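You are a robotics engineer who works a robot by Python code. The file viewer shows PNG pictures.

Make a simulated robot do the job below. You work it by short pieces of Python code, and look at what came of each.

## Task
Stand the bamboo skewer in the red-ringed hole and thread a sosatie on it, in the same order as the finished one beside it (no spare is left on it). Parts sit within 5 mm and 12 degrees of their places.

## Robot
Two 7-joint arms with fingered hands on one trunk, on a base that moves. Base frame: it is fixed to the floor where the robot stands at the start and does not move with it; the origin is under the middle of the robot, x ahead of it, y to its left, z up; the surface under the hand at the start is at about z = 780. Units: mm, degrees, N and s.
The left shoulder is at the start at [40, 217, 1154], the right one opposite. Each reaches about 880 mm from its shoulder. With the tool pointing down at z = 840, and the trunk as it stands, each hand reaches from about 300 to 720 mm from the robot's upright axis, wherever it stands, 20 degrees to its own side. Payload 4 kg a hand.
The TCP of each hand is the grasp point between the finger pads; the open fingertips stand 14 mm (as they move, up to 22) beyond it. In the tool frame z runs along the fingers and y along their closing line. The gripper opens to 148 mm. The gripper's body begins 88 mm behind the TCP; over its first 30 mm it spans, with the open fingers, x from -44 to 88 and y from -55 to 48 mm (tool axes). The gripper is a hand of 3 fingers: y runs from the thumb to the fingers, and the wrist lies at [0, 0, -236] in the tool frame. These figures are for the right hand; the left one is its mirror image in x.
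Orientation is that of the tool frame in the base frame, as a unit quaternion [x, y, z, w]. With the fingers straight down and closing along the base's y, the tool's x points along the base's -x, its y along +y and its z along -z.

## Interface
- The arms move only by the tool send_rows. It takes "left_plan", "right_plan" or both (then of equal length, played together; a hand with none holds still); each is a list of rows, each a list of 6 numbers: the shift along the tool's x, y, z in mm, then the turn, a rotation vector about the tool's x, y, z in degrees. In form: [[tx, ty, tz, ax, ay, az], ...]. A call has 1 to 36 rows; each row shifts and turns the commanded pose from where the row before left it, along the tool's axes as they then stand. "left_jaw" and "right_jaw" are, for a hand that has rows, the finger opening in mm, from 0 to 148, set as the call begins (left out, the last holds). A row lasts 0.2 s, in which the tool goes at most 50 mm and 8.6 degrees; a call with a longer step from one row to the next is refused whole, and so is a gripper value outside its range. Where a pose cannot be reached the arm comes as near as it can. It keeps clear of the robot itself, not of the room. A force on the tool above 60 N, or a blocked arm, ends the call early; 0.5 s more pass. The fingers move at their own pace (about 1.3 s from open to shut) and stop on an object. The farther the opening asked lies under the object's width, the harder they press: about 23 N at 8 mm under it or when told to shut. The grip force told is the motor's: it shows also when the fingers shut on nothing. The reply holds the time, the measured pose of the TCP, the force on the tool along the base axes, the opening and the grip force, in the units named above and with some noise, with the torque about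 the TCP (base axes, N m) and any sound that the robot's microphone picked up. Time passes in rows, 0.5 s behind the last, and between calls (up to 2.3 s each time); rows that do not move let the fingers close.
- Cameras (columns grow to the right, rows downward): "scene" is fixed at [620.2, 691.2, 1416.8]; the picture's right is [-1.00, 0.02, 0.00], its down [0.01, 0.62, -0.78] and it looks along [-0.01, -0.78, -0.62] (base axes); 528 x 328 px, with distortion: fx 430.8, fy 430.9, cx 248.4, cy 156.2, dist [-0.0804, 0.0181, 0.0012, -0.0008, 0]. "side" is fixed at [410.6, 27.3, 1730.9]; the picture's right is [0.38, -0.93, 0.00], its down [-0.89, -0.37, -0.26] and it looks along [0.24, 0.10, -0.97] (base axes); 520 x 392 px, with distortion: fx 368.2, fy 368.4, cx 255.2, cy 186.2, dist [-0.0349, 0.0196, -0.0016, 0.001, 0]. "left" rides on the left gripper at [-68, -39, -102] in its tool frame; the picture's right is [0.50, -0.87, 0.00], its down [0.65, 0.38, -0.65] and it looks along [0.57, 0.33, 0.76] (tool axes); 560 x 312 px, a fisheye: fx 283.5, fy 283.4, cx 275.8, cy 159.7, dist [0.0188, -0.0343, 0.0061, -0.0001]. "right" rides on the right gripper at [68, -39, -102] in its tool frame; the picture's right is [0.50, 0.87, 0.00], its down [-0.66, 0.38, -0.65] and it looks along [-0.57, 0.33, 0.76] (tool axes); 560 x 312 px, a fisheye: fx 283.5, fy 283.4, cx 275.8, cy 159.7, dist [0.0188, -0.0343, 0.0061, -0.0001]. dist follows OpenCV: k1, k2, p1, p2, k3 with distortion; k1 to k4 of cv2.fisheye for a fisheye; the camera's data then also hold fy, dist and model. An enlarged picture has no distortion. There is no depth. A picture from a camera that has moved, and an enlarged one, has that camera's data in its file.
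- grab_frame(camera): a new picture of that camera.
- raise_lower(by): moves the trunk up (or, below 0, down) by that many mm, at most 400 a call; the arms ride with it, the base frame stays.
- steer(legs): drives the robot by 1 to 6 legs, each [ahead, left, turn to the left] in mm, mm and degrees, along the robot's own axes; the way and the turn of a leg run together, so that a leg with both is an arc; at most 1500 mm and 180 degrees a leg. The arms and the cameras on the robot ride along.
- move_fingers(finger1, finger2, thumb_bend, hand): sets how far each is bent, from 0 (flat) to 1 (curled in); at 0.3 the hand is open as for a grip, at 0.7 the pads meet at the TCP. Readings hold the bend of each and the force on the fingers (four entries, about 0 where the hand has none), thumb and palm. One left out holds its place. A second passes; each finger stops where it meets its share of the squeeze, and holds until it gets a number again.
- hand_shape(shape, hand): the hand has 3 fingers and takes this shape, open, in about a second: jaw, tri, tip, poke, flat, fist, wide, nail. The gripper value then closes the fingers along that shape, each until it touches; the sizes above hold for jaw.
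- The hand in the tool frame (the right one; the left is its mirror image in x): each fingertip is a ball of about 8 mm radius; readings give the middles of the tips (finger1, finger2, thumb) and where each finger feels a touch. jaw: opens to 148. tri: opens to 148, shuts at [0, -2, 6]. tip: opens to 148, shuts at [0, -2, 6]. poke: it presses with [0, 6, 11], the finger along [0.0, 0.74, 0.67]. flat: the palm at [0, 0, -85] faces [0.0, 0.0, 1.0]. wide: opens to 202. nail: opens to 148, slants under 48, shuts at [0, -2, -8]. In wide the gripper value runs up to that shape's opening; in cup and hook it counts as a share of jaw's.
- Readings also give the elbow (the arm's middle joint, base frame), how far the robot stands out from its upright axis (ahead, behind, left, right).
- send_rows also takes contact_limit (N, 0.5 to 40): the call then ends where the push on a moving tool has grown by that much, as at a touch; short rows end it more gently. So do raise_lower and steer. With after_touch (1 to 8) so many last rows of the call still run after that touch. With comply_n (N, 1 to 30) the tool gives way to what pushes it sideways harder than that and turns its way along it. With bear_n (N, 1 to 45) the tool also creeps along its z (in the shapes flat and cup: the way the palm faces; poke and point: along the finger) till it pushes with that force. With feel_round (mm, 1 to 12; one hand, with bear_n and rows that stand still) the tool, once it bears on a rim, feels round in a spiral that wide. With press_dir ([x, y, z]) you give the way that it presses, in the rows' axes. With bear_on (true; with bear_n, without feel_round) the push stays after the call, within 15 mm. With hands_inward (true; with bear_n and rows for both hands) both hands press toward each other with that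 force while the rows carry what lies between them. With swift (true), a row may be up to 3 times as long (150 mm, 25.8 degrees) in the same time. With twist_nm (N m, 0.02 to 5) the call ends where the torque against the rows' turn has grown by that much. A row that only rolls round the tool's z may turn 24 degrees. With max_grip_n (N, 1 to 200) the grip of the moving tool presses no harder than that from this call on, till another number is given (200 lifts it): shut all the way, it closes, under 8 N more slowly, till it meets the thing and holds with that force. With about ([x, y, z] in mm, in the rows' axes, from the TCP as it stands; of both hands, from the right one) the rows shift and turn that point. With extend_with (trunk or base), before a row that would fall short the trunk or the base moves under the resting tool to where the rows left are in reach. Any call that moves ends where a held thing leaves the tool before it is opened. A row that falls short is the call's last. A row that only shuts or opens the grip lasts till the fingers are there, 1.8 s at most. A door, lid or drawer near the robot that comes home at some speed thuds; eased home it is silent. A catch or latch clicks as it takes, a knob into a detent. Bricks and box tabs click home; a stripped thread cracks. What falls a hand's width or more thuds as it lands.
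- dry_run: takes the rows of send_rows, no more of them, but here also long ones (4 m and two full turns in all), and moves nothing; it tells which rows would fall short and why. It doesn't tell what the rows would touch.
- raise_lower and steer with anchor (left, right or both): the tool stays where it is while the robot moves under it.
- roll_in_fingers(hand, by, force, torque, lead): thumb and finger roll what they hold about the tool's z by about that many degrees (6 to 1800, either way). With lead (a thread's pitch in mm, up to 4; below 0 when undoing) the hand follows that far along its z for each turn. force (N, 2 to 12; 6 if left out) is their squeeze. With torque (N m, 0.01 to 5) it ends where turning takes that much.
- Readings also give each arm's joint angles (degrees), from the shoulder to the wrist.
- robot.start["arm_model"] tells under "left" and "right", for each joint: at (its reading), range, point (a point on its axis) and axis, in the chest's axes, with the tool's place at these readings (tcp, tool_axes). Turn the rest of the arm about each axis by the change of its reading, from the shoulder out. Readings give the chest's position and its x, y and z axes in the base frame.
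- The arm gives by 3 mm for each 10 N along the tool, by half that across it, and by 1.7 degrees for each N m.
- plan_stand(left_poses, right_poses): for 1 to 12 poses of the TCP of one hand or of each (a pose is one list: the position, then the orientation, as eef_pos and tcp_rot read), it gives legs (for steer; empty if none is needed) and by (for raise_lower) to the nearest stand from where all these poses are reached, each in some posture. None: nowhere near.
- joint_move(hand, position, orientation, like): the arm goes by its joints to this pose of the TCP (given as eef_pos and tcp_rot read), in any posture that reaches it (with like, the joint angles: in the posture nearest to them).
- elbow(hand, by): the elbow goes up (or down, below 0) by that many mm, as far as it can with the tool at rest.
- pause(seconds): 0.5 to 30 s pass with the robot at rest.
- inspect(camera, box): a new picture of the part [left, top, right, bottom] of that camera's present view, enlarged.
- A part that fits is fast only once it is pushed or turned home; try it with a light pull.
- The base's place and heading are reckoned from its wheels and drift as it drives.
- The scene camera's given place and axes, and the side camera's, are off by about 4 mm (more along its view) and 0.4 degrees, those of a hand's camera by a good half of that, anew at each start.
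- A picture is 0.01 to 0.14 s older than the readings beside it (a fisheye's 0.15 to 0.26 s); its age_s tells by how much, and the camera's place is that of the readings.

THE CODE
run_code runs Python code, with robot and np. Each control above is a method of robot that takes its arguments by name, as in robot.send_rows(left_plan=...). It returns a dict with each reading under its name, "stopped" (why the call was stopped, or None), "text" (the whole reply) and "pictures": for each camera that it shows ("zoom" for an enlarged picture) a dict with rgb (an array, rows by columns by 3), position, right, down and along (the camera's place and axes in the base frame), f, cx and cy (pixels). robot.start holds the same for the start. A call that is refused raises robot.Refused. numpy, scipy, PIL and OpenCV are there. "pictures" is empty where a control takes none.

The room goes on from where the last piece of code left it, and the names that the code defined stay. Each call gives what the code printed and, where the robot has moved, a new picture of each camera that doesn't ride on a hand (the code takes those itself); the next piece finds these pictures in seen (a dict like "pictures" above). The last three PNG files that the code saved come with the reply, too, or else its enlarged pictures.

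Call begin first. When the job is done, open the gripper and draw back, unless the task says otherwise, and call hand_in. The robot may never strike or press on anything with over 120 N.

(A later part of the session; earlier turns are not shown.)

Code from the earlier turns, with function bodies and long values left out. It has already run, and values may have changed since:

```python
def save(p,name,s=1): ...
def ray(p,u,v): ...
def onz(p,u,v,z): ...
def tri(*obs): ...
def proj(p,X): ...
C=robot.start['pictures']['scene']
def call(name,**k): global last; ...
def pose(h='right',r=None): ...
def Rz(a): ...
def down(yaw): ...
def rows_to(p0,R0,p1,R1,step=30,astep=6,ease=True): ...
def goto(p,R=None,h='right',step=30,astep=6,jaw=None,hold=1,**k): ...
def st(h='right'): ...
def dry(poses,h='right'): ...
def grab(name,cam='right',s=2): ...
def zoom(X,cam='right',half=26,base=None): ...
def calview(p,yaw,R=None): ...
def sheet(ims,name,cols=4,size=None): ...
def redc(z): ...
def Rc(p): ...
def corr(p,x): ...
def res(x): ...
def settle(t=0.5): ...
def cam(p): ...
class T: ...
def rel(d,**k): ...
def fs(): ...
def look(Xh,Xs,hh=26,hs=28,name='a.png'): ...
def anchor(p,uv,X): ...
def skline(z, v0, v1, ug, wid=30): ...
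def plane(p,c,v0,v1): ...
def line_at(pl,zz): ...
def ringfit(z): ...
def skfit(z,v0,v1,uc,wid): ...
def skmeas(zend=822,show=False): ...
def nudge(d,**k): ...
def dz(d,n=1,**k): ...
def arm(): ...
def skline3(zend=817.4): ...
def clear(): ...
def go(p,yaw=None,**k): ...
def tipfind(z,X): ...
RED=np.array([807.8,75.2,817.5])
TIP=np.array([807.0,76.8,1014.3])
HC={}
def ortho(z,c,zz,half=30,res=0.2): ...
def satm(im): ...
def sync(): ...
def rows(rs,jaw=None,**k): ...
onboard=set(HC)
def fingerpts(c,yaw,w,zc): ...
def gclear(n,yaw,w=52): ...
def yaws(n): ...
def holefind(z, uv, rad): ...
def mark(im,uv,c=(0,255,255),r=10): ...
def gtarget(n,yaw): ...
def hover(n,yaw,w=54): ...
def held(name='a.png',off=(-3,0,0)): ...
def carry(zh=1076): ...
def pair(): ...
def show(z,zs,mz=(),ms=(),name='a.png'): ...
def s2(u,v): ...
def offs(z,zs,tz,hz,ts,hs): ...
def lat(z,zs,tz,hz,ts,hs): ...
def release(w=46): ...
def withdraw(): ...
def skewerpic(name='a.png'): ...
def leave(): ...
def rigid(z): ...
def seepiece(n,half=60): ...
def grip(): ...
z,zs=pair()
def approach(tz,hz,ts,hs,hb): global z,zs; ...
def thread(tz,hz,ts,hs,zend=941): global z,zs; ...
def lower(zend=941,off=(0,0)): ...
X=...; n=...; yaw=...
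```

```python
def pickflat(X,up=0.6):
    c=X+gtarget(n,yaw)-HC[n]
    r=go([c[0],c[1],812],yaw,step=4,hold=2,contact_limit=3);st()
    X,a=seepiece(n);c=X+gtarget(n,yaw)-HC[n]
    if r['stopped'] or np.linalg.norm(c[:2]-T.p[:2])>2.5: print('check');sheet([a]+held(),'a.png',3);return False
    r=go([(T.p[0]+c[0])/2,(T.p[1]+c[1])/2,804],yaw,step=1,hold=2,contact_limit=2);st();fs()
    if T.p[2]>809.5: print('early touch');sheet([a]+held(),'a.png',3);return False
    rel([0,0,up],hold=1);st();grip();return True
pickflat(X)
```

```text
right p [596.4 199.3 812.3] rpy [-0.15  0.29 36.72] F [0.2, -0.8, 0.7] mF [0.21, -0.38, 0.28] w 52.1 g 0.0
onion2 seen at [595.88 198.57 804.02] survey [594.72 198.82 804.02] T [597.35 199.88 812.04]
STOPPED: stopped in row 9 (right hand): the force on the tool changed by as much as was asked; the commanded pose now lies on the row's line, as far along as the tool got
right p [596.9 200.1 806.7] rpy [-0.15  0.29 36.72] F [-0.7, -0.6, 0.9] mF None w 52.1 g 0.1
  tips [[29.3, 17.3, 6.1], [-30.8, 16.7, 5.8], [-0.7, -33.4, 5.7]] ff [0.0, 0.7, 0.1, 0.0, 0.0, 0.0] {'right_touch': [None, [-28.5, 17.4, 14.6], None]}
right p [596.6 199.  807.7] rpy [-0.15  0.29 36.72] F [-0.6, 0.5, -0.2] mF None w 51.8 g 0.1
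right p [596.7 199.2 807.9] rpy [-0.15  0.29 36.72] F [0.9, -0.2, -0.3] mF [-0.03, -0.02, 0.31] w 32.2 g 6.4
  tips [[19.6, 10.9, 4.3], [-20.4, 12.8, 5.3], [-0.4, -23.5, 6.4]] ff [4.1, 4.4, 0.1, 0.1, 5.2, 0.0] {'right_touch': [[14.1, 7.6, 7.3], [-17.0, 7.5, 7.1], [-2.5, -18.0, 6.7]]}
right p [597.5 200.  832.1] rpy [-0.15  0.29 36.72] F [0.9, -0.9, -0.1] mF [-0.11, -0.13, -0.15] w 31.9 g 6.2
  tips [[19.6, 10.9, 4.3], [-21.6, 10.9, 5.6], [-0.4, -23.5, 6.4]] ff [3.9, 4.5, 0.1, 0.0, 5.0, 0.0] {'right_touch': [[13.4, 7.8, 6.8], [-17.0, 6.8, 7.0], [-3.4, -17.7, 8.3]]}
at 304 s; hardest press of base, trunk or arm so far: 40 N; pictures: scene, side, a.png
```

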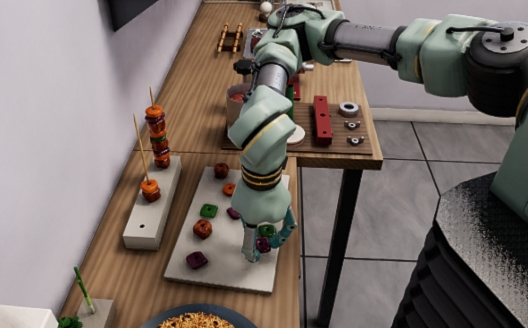

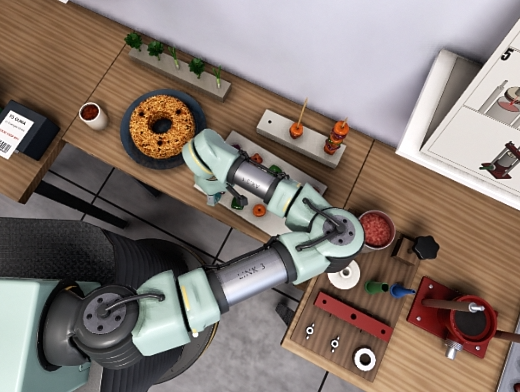

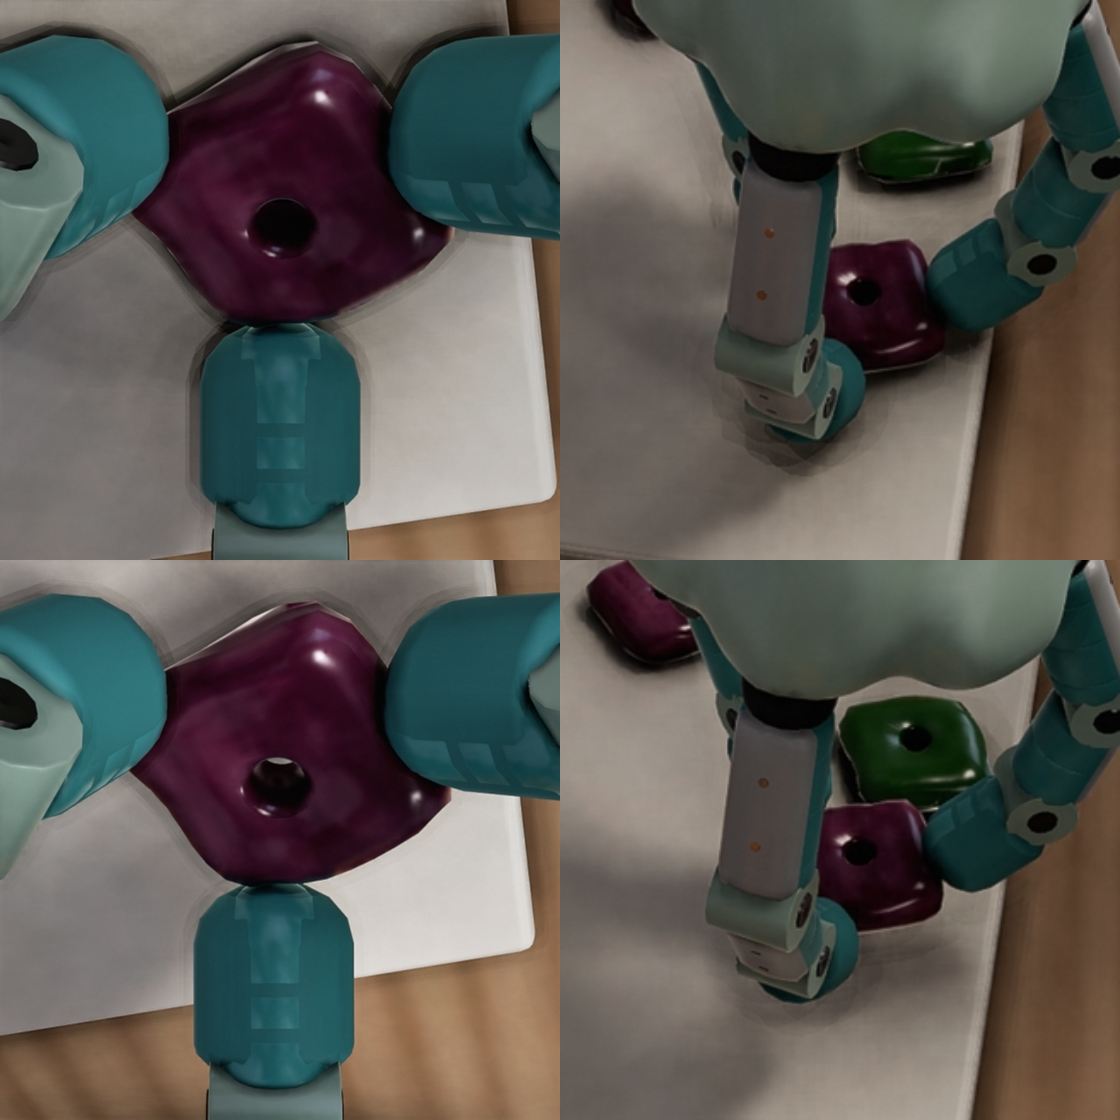

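```python
ims=[held()[0]]
for i in range(3):
    settle(4);st();fs();ims.append(held()[0])
sheet(ims,'a.png',2)
```

```text
right p [597.4 200.  831.9] rpy [-0.15  0.29 36.72] F [0.1, -0.2, 0.3] mF [0.05, 0.05, -0.09] w 30.4 g 6.1
  tips [[18.6, 10.0, 6.2], [-21.1, 10.4, 6.1], [-0.4, -23.5, 6.4]] ff [4.0, 4.1, 0.1, 0.0, 5.3, 0.0] {'right_touch': [[14.5, 6.7, 7.7], [-18.1, 6.0, 7.0], [-2.0, -17.5, 8.4]]}
right p [597.4 200.  831.9] rpy [-0.15  0.29 36.72] F [0.7, -0.1, -0.9] mF [0.06, -0.18, 0.02] w 30.7 g 5.7
  tips [[18.8, 10.9, 6.2], [-21.1, 10.4, 6.1], [-0.4, -23.5, 6.4]] ff [4.1, 4.2, 0.1, 0.0, 5.0, 0.0] {'right_touch': [[14.4, 7.0, 7.9], [-17.7, 7.1, 7.0], [-2.6, -17.8, 8.3]]}
right p [597.4 200.  831.9] rpy [-0.15  0.29 36.72] F [0.2, -0.5, 0.5] mF [0.0, -0.03, -0.11] w 31.2 g 6.1
  tips [[18.4, 9.5, 5.6], [-21.1, 10.4, 6.1], [-0.4, -23.5, 6.4]] ff [3.6, 4.2, 0.0, 0.0, 5.5, 0.0] {'right_touch': [[14.2, 7.3, 7.3], [-18.2, 5.5, 6.4], [-2.0, -18.1, 8.1]]}
at 316 s; hardest press of base, trunk or arm so far: 40 N; pictures: scene, side, a.png
```

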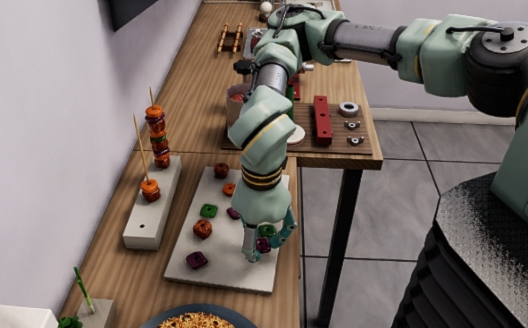

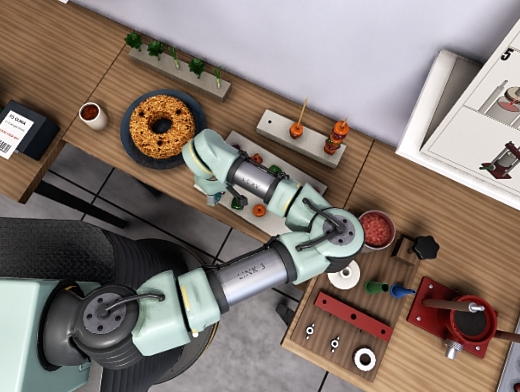

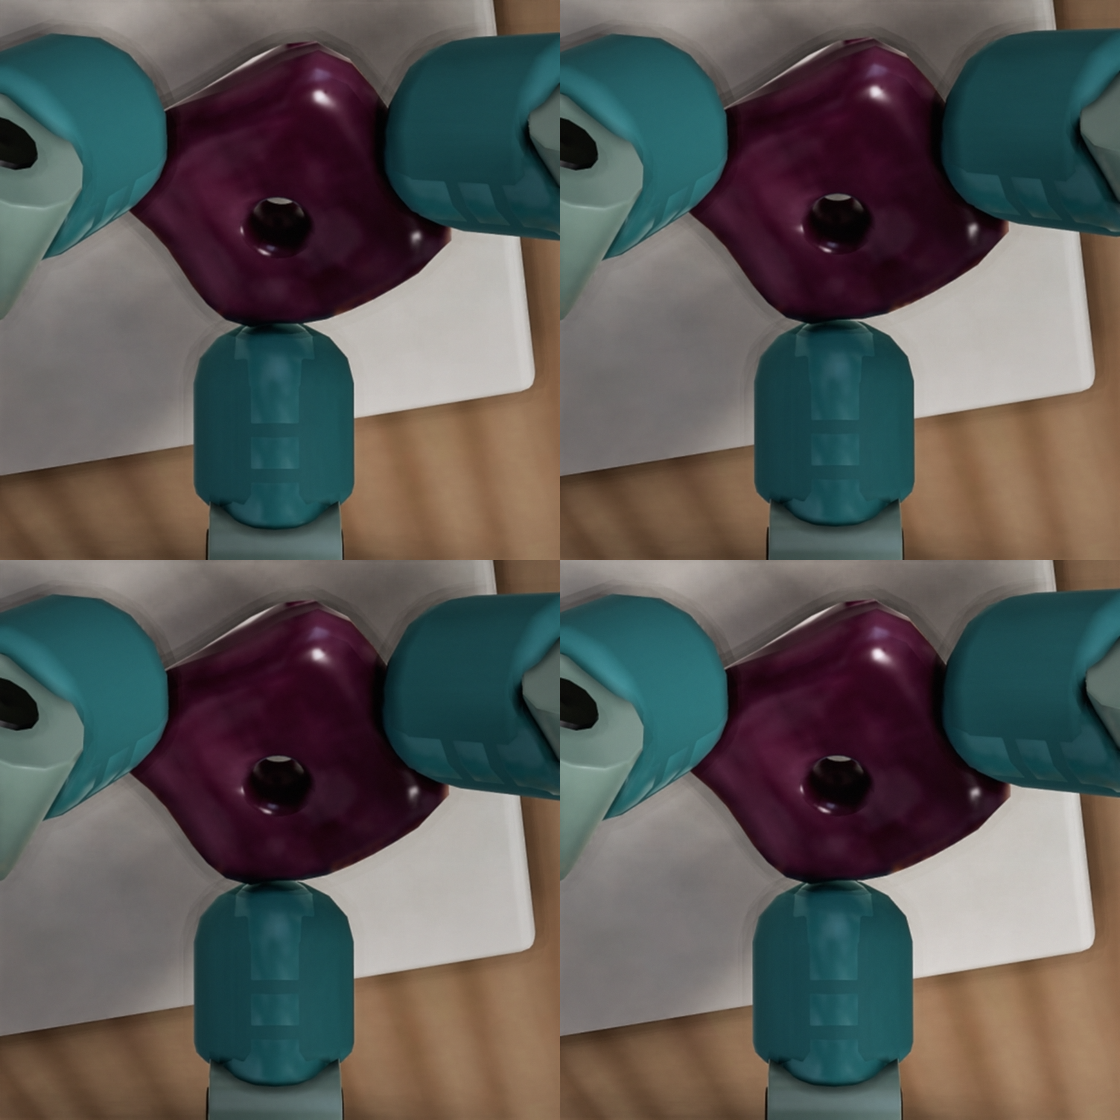

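```python
carry(1070);z,zs=pair();show(z,zs);print(proj(z,TIP))
```

```text
right p [ 808.7   75.6 1069.7] rpy [-0.29 -0.29 21.68] F [0.4, 0.0, 0.8] mF [0.3, 0.0, -0.03] w 31.2 g 6.4
  tips [[19.0, 11.2, 5.5], [-19.7, 10.8, 5.3], [-0.4, -23.5, 6.4]] ff [3.0, 4.4, 0.1, 0.1, 4.7, 0.1] {'right_touch': [[13.6, 7.7, 6.8], [-17.4, 7.4, 7.8], [-2.0, -18.1, 7.8]]}
  clear 120.4346504141821
[[308.74  44.1 ]]
at 323 s; hardest press of base, trunk or arm so far: 40 N; pictures: scene, side, a.png
```

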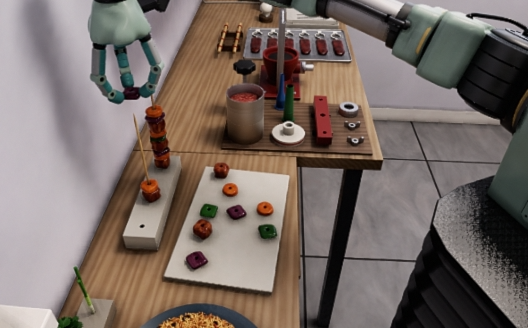

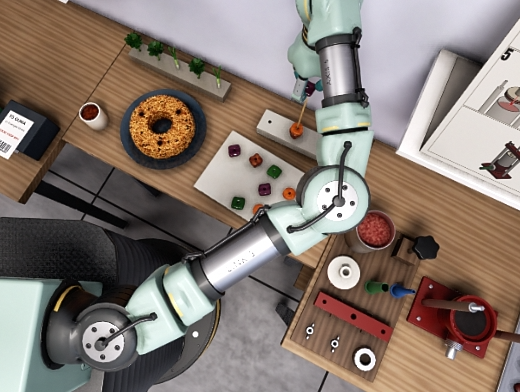

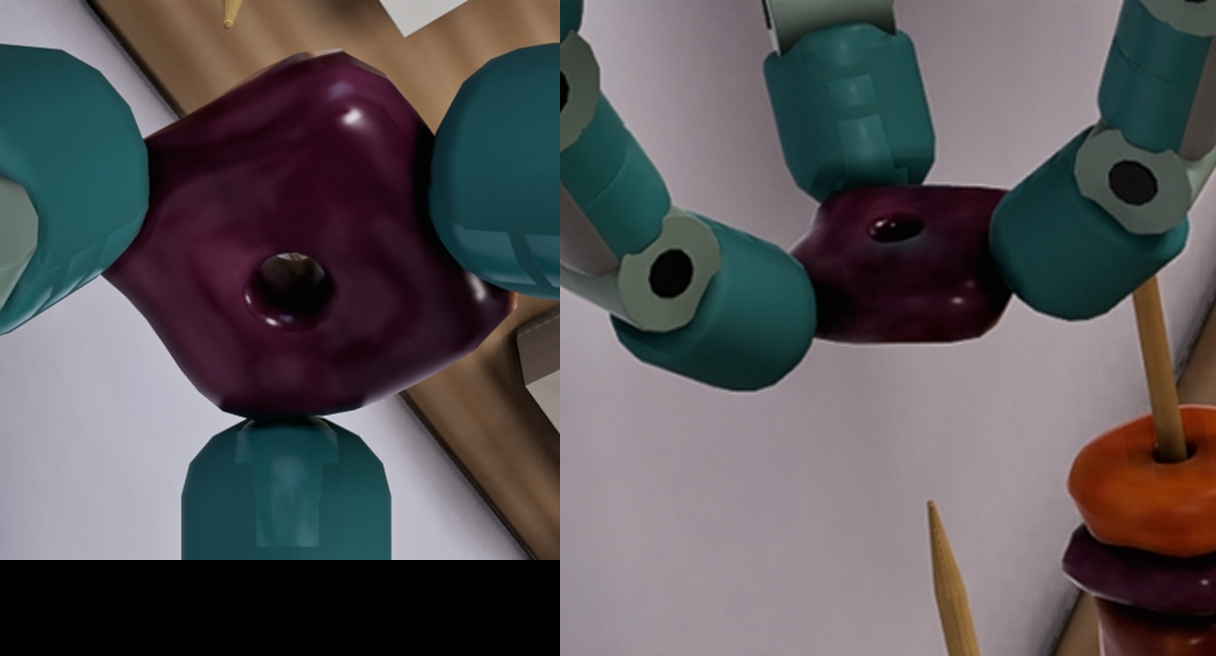

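```python
approach((228,24),(292,289),(931,502),(896,228),11.5)
```

```text
tip seen at [ 812.54   69.43 1017.8 ] | hole-tip [-4.38  5.5  47.47] [0.14, 0.14] | hole-T [-4.72  5.76 -4.67]
lateral hole-tip [-4.34  5.75] [ 7.08 -2.51]
right p [ 812.3   70.8 1048.2] rpy [-0.27 -0.18 21.68] F [0.4, -0.1, 0.0] mF [-0.12, -0.14, 0.0] w 31.2 g 5.7
at 326 s; hardest press of base, trunk or arm so far: 40 N; pictures: scene, side, a.png
```

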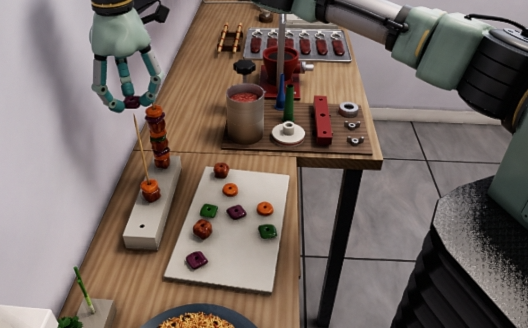

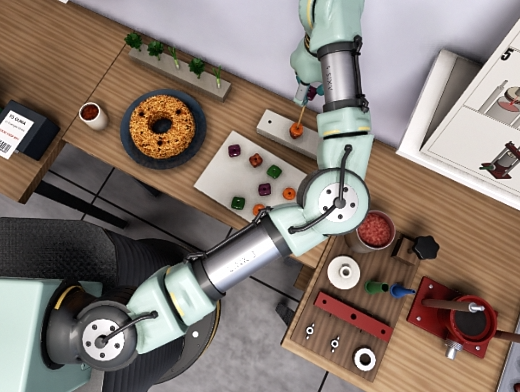

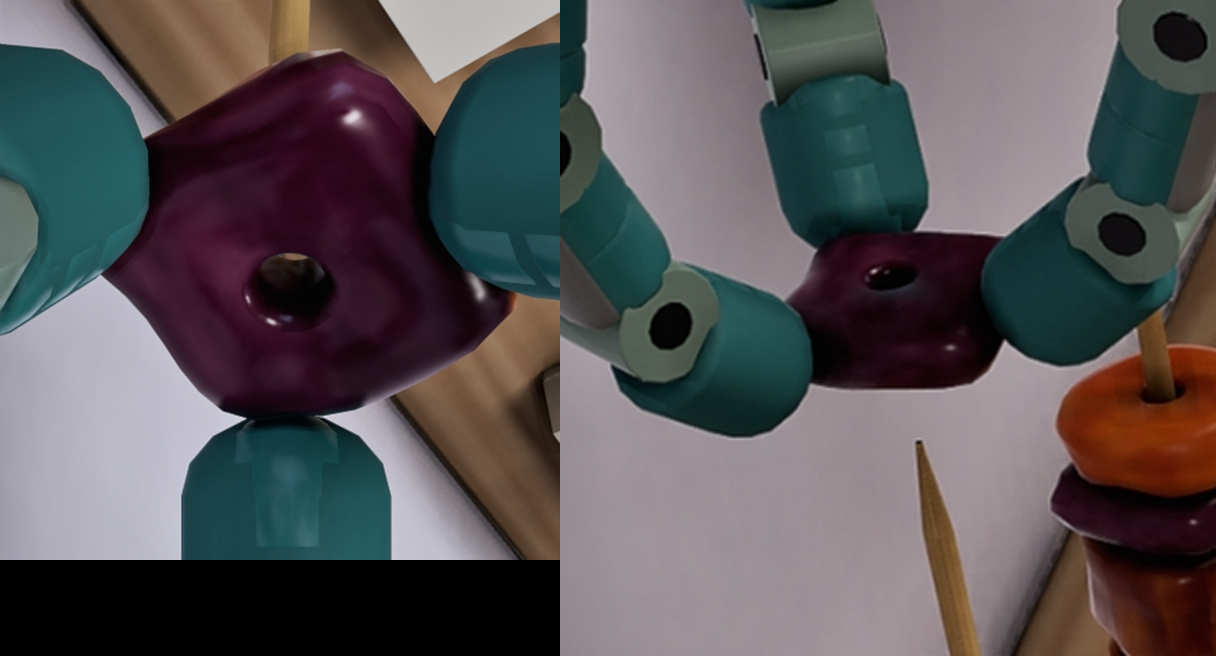

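```python
ok=thread((286,140),(292,289),(919,442),(890,275))
```

```text
lateral hole-tip [-0.59  0.09] [ 0.52 -0.54]
right p [ 812.    69.9 1036.9] rpy [-0.29 -0.29 21.68] F [-0.2, 0.2, 0.0] mF None w 31.2 g 6.3
right p [ 812.5   70.6 1015.5] rpy [-0.29 -0.29 21.68] F [-0.1, -0.2, -0.6] mF [-0.15, -0.15, -0.07] w 31.2 g 6.0
  tips [[19.0, 11.2, 5.5], [-19.7, 10.8, 5.3], [-0.4, -23.5, 6.4]] ff [3.2, 4.3, 0.0, 0.0, 4.6, 0.0] {'right_touch': [[14.1, 8.3, 7.2], [-17.5, 7.3, 8.7], [-1.4, -18.5, 8.5]]}
at 332 s; hardest press of base, trunk or arm so far: 40 N; pictures: scene, side, a.png
```

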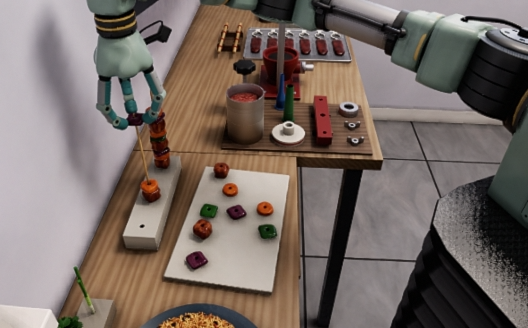

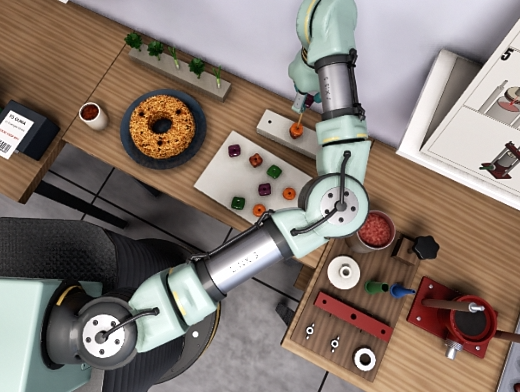

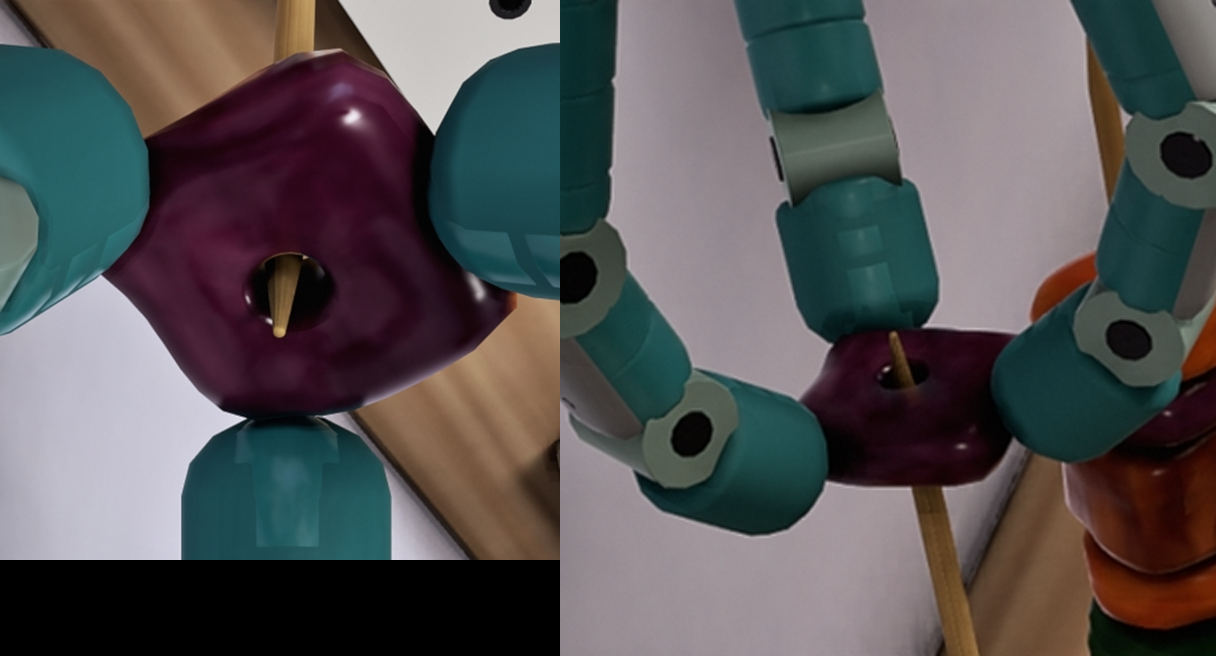

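```python
if lower(941,(0,0)):
    release();withdraw();skewerpic('b.png');onboard.discard(n)
    leave()
    n='meat1';print(sorted(yaws(n),key=lambda t:-t[1]));yaw=24.9
    X=hover(n,yaw,w=52)
```

```text
STOPPED: stopped in row 13 (right hand): the held thing left the tool; the commanded pose is now the measured one
  >> heard: thud
right p [811.8  71.2 976.8] rpy [-0.27 -0.18 21.68] F [0.8, -0.1, -0.3] mF None w 16.6 g 0.1
  tips [[14.1, 8.2, 5.3], [-14.2, 8.3, 6.1], [-1.1, -16.0, 6.1]] ff [0.0, 0.1, 0.0, 0.0, 0.0, 0.0] {}
  clear 111.3585890454431
at 335 s; hardest press of base, trunk or arm so far: 40 N; pictures: scene, side
```

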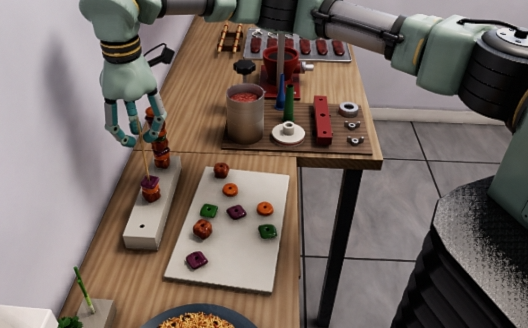

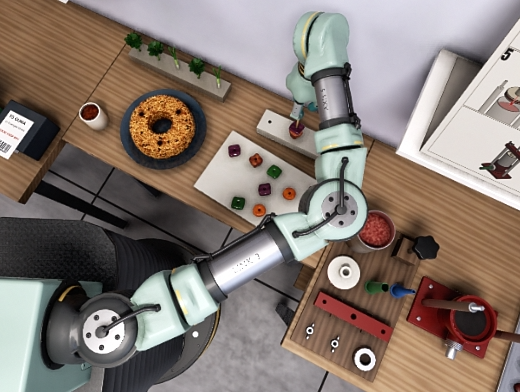

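```python
release();withdraw();zs=skewerpic('b.png');onboard.discard(n)
zs=robot.inspect(camera='scene',box=[125,165,180,210])['pictures']['zoom'];save(zs,'a.png',2)
```

```text
right p [811.9  71.3 976.9] rpy [-0.29 -0.29 21.68] F [0.3, 0.7, 0.4] mF [-0.12, 0.04, -0.14] w 46.0 g 0.2
  tips [[27.6, 14.8, 5.4], [-26.6, 16.1, 5.6], [0.1, -31.6, 5.7]] ff [0.1, 0.1, 0.0, 0.0, 0.0, 0.0] {}
["right joints allow a turn about the tool's z of: [130.0, -230.0]", 'hardest press of base, trunk or arm so far: 40 N', 'stops so far: 1']
right p [ 812.1   72.7 1048.8] rpy [-0.27 -0.18 21.68] F [0.1, -0.4, 0.0] mF None w 46.0 g 0.1
at 340 s; hardest press of base, trunk or arm so far: 40 N; pictures: scene, side, b.png, a.png
```

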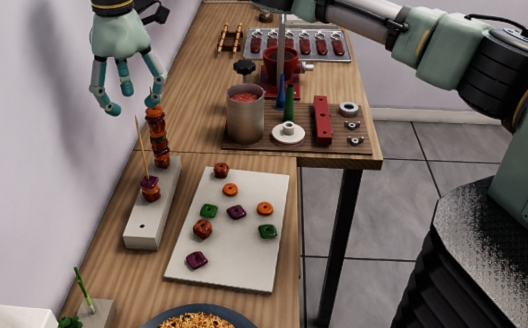

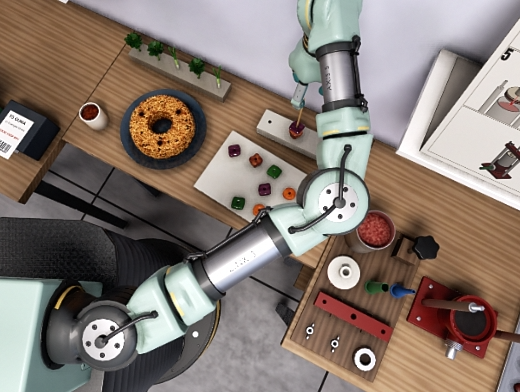

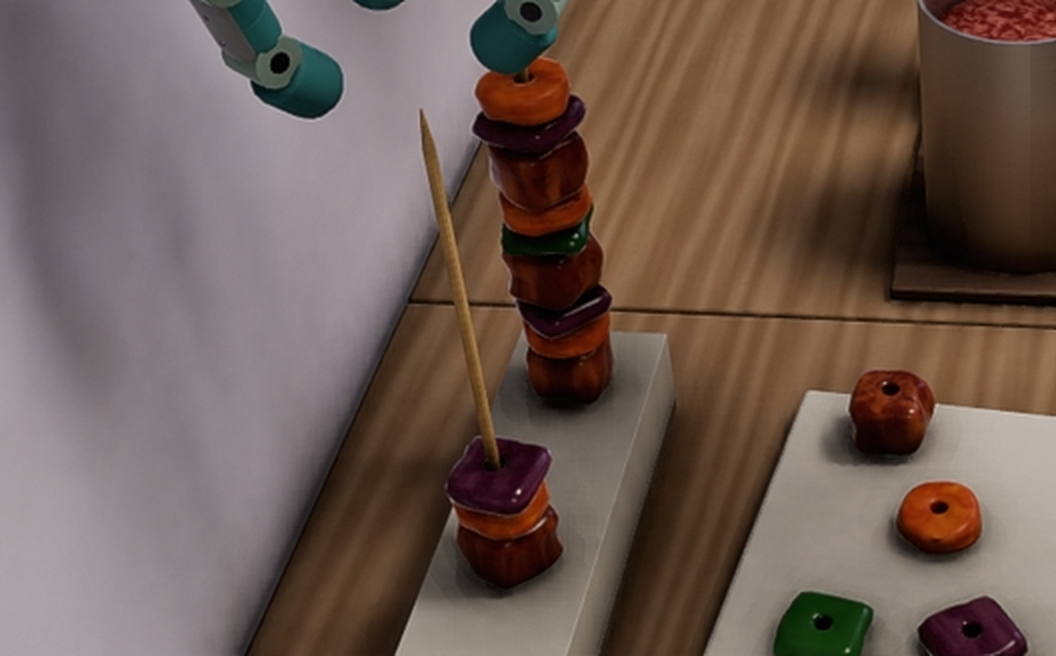

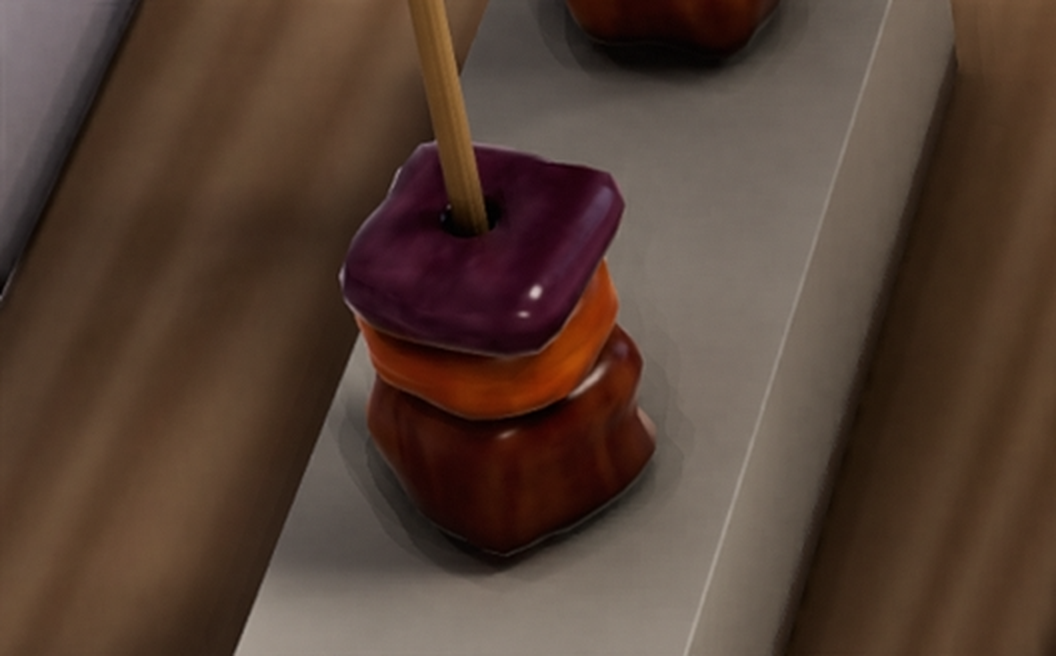

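```python
leave()
n='meat1';print(sorted(yaws(n),key=lambda t:-t[1]));yaw=24.9
X=hover(n,yaw,w=52)
```

```text
[(24.9, 5.5), (-35.1, 0.8), (84.9, 0.8), (54.9, -0.3), (-5.1, -3.4)]
right p [699.5 146.  842.4] rpy [-0.09  0.14 24.82] F [0.6, -0.4, 0.2] mF [0.04, -0.14, -0.03] w 51.1 g 0.0
  elbow [525.8, -70.3, 1103.9] chest [164.5, 380.8, 1152.2] [0.0031, 0.001, 1.0] ['hardest press of base, trunk or arm so far: 40 N']
meat1 seen at [705.03 143.82 817.82] survey [703.57 145.93 817.82] T [702.07 144.96 841.93]
at 347 s; hardest press of base, trunk or arm so far: 40 N; pictures: scene, side, a.png
```

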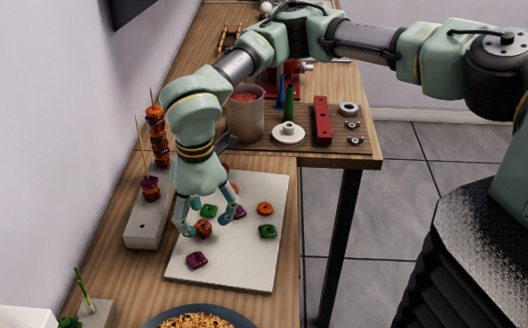

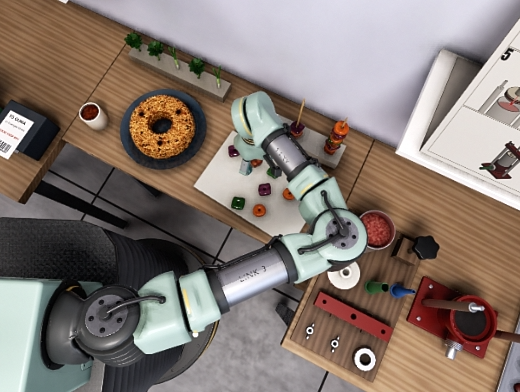

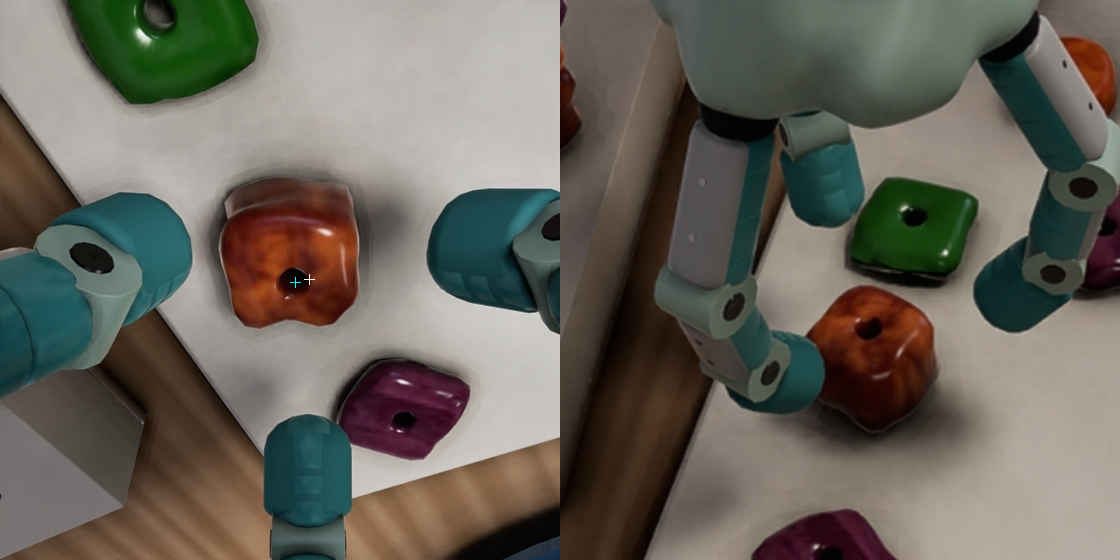

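```python
def pickmeat(X):
    c=X+gtarget(n,yaw)-HC[n]
    r=go([c[0],c[1],824],yaw,step=4,hold=2,contact_limit=3);st()
    X,a=seepiece(n);c=X+gtarget(n,yaw)-HC[n]
    if r['stopped'] or np.linalg.norm(c[:2]-T.p[:2])>3: print('check');sheet([a]+held(),'a.png',3);return False
    r=go([(T.p[0]+c[0])/2,(T.p[1]+c[1])/2,812],yaw,step=3,hold=2,contact_limit=2);st();fs()
    if r['stopped']: print('early touch');sheet([a]+held(),'a.png',3);return False
    grip();return True
pickmeat(X)
```

```text
right p [704.8 143.1 823.7] rpy [-0.09  0.14 24.96] F [0.5, -0.2, -1.7] mF [-0.62, 0.14, 0.34] w 51.1 g 0.0
meat1 seen at [703.86 144.93 817.82] survey [703.57 145.93 817.82] T [704.27 142.68 823.95]
right p [703.8 144.5 811.8] rpy [-0.09  0.14 24.82] F [1.1, -0.2, -0.6] mF [0.09, 0.03, -0.06] w 51.1 g 0.1
  tips [[30.2, 17.2, 5.6], [-28.5, 17.0, 5.9], [0.0, -34.1, 5.8]] ff [0.1, 0.1, 0.1, 0.0, 0.0, 0.0] {}
right p [703.8 144.7 811.7] rpy [-0.09  0.14 24.96] F [0.6, 0.4, -0.3] mF [0.04, 0.03, 0.04] w 26.9 g 5.9
  tips [[19.2, 10.8, 6.6], [-17.7, 9.1, 5.8], [0.5, -21.6, 6.3]] ff [5.7, 5.4, 0.0, 0.0, 4.9, 0.1] {'right_touch': [[14.5, 6.0, 6.1], [-12.9, 8.3, 5.9], [2.1, -17.0, 5.7]]}
right p [703.2 143.2 835.9] rpy [-0.09  0.14 24.96] F [0.2, 0.3, 0.3] mF [0.04, -0.01, -0.21] w 26.9 g 6.2
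  tips [[18.4, 9.4, 6.3], [-17.7, 9.1, 5.8], [0.5, -21.6, 6.3]] ff [5.7, 5.0, 0.1, 0.0, 5.3, 0.1] {'right_touch': [[15.4, 5.6, 6.5], [-13.6, 7.7, 5.6], [2.6, -16.7, 5.5]]}
at 357 s; hardest press of base, trunk or arm so far: 40 N; pictures: scene, side, a.png
```

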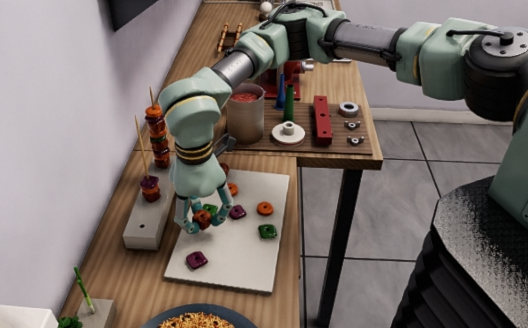

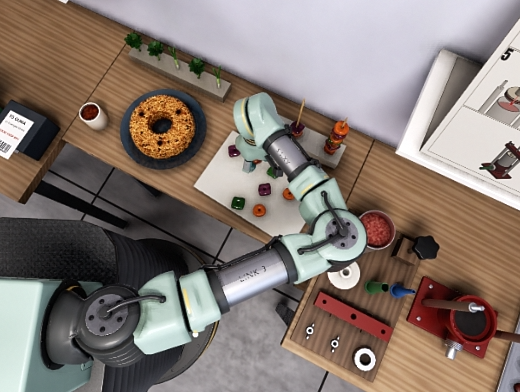

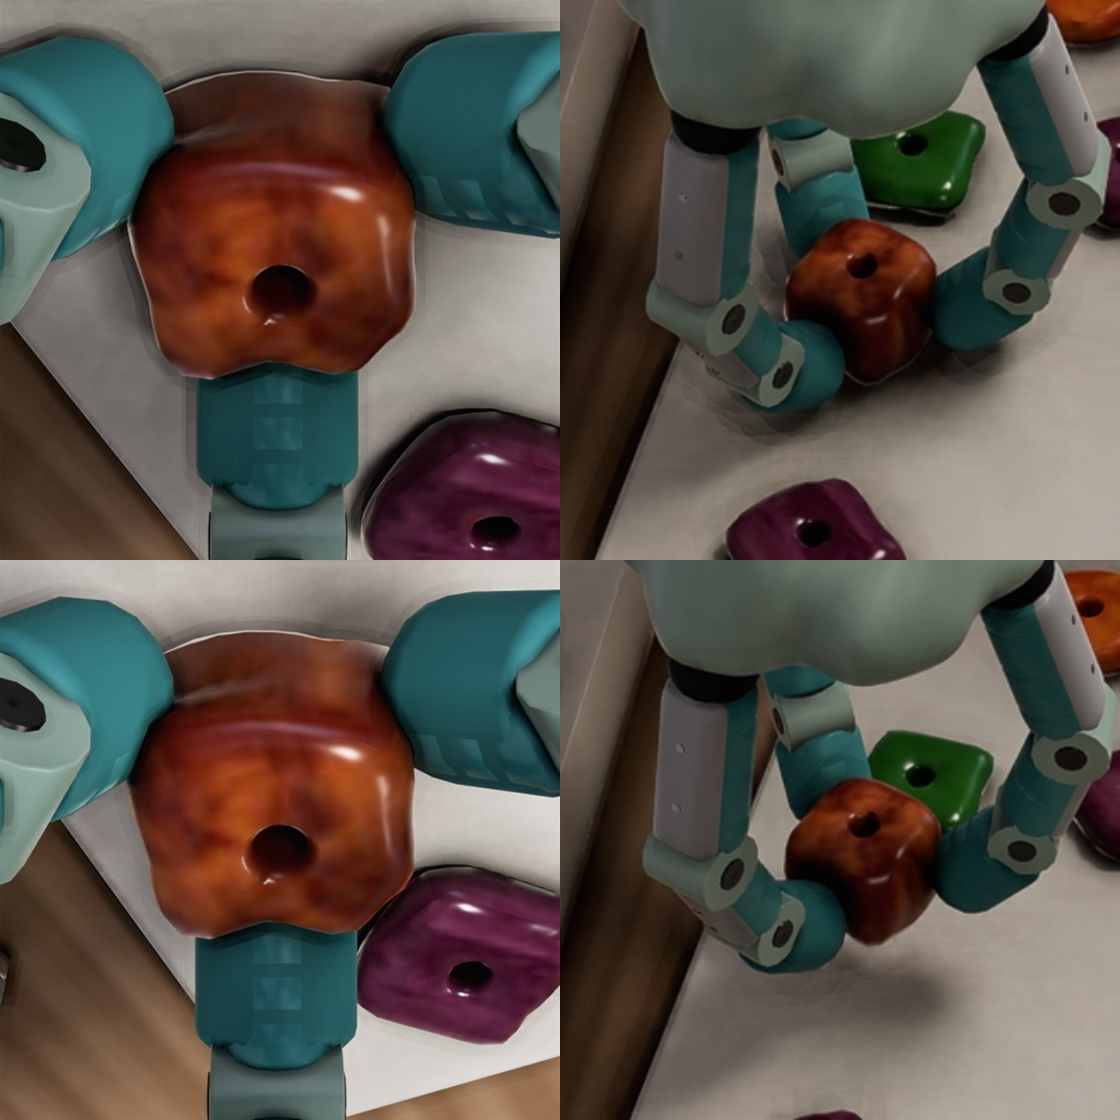

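```python
def pair():
    z=cam(robot.inspect(camera='right',box=[223,72,333,182])['pictures']['zoom'])
    zs=zoom([TIP[0]-3.5,TIP[1],(T.p[2]+TIP[2])/2+3],cam='scene',half=27,base=C)
    return z,zs
carry(1078);z,zs=pair();show(z,zs);print(proj(z,TIP))
```

```text
right p [ 807.2   75.7 1076.8] rpy [ 0.23 -0.04 22.15] F [0.3, -1.0, -0.8] mF [0.21, 0.01, -0.31] w 27.8 g 3.9
  tips [[19.0, 11.4, 5.3], [-18.0, 10.6, 6.4], [0.5, -21.6, 6.3]] ff [4.5, 3.0, 0.0, 0.0, 4.0, 0.0] {'right_touch': [[14.8, 6.9, 5.4], [-13.2, 7.9, 5.8], [1.7, -17.0, 5.9]]}
  clear 121.58202099010934
[[293.48  88.8 ]]
at 364 s; hardest press of base, trunk or arm so far: 40 N; pictures: scene, side, a.png
```

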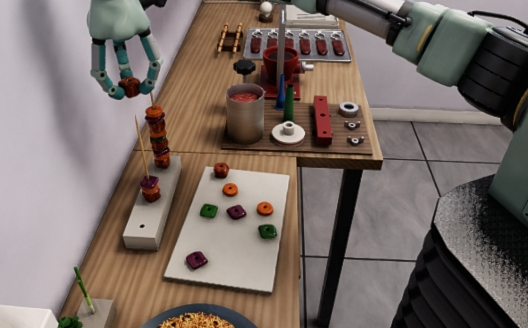

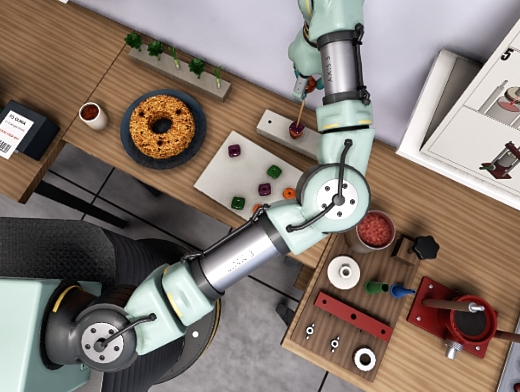

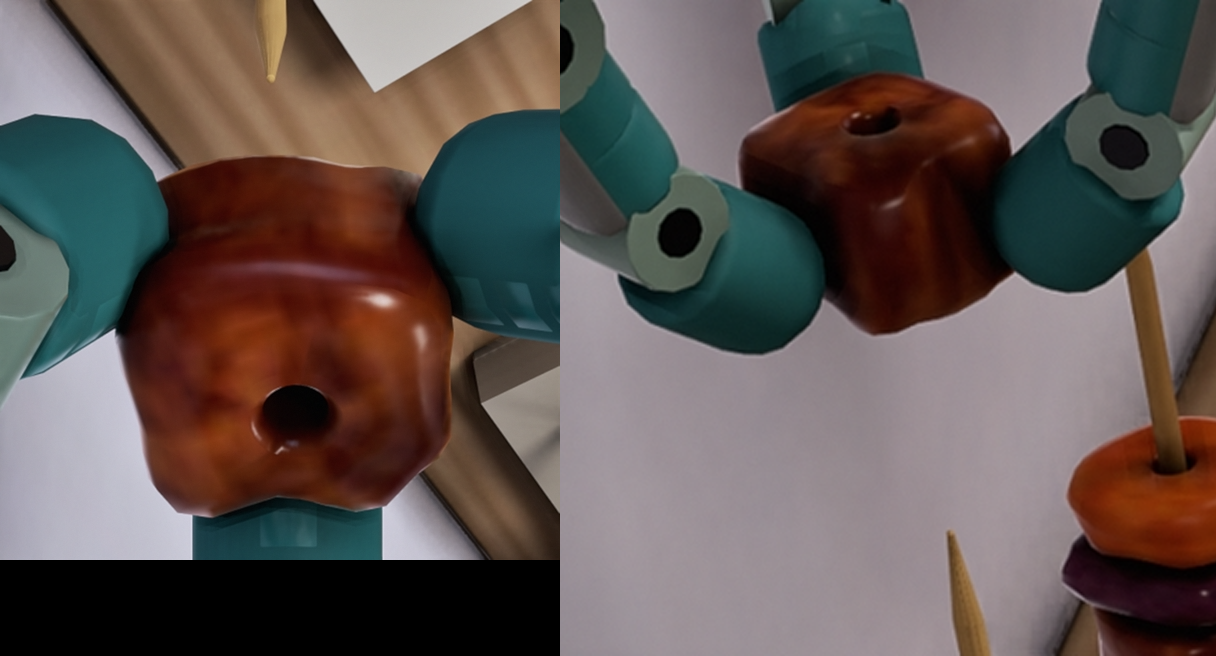

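```python
approach((271.5,78),(296,417),(950,532),(872,121),26)
```

```text
tip seen at [ 808.32   73.9  1017.8 ] | hole-tip [-0.97  2.06 66.79] [0.02, 0.02] | hole-T [-0.99  2.2   6.72]
lateral hole-tip [-0.96  2.1 ] [ 2.04 -0.33]
right p [ 807.3   74.3 1053.3] rpy [ 0.23 -0.04 22.15] F [1.2, 0.0, -0.3] mF [0.34, -0.21, -0.1] w 28.7 g 3.9
at 367 s; hardest press of base, trunk or arm so far: 40 N; pictures: scene, side, a.png
```

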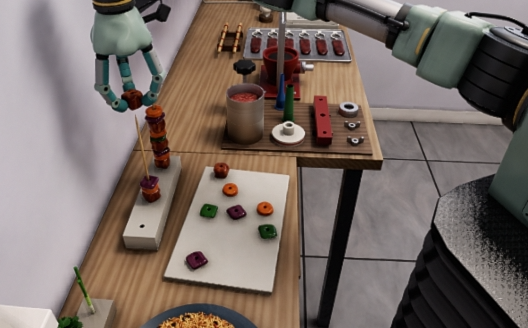

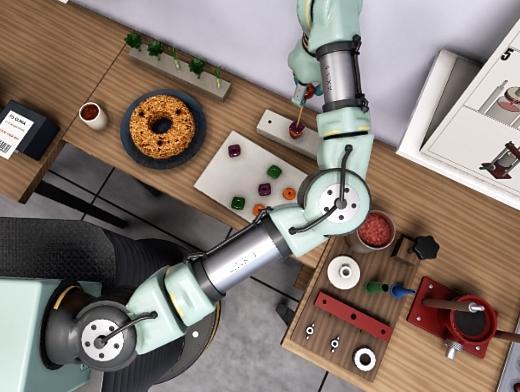

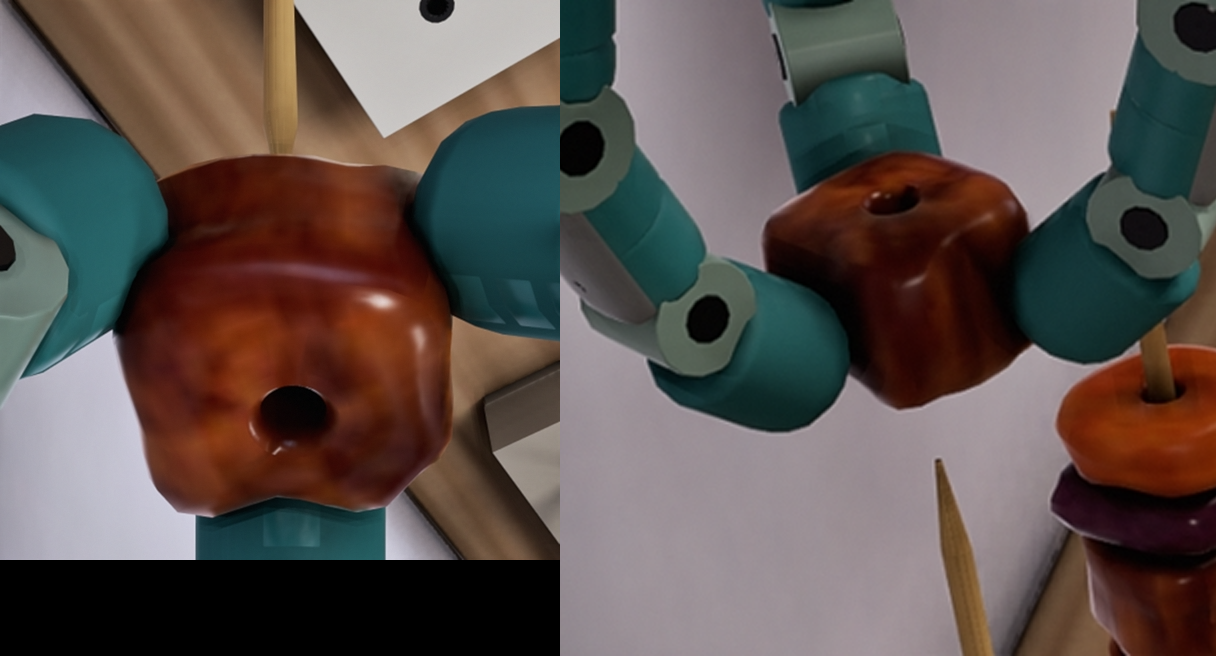

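```python
ok=thread((282,185),(294,418),(939,461),(891,200))
```

```text
lateral hole-tip [-0.57  0.49] [ 0.74 -0.41]
right p [ 806.7   73.5 1039.8] rpy [ 0.23 -0.04 22.15] F [0.3, 0.3, -0.3] mF None w 28.7 g 4.6
right p [ 808.2   75.7 1005. ] rpy [ 0.23 -0.04 22.15] F [0.1, -0.2, 0.2] mF [0.3, 0.22, -0.37] w 28.4 g 4.4
  tips [[19.0, 11.4, 5.3], [-17.8, 11.3, 6.3], [0.5, -21.6, 6.3]] ff [4.2, 2.9, 0.0, 0.0, 4.0, 0.0] {'right_touch': [[15.1, 6.7, 6.4], [-12.6, 7.5, 6.4], [1.7, -16.9, 5.5]]}
at 375 s; hardest press of base, trunk or arm so far: 40 N; pictures: scene, side, a.png
```

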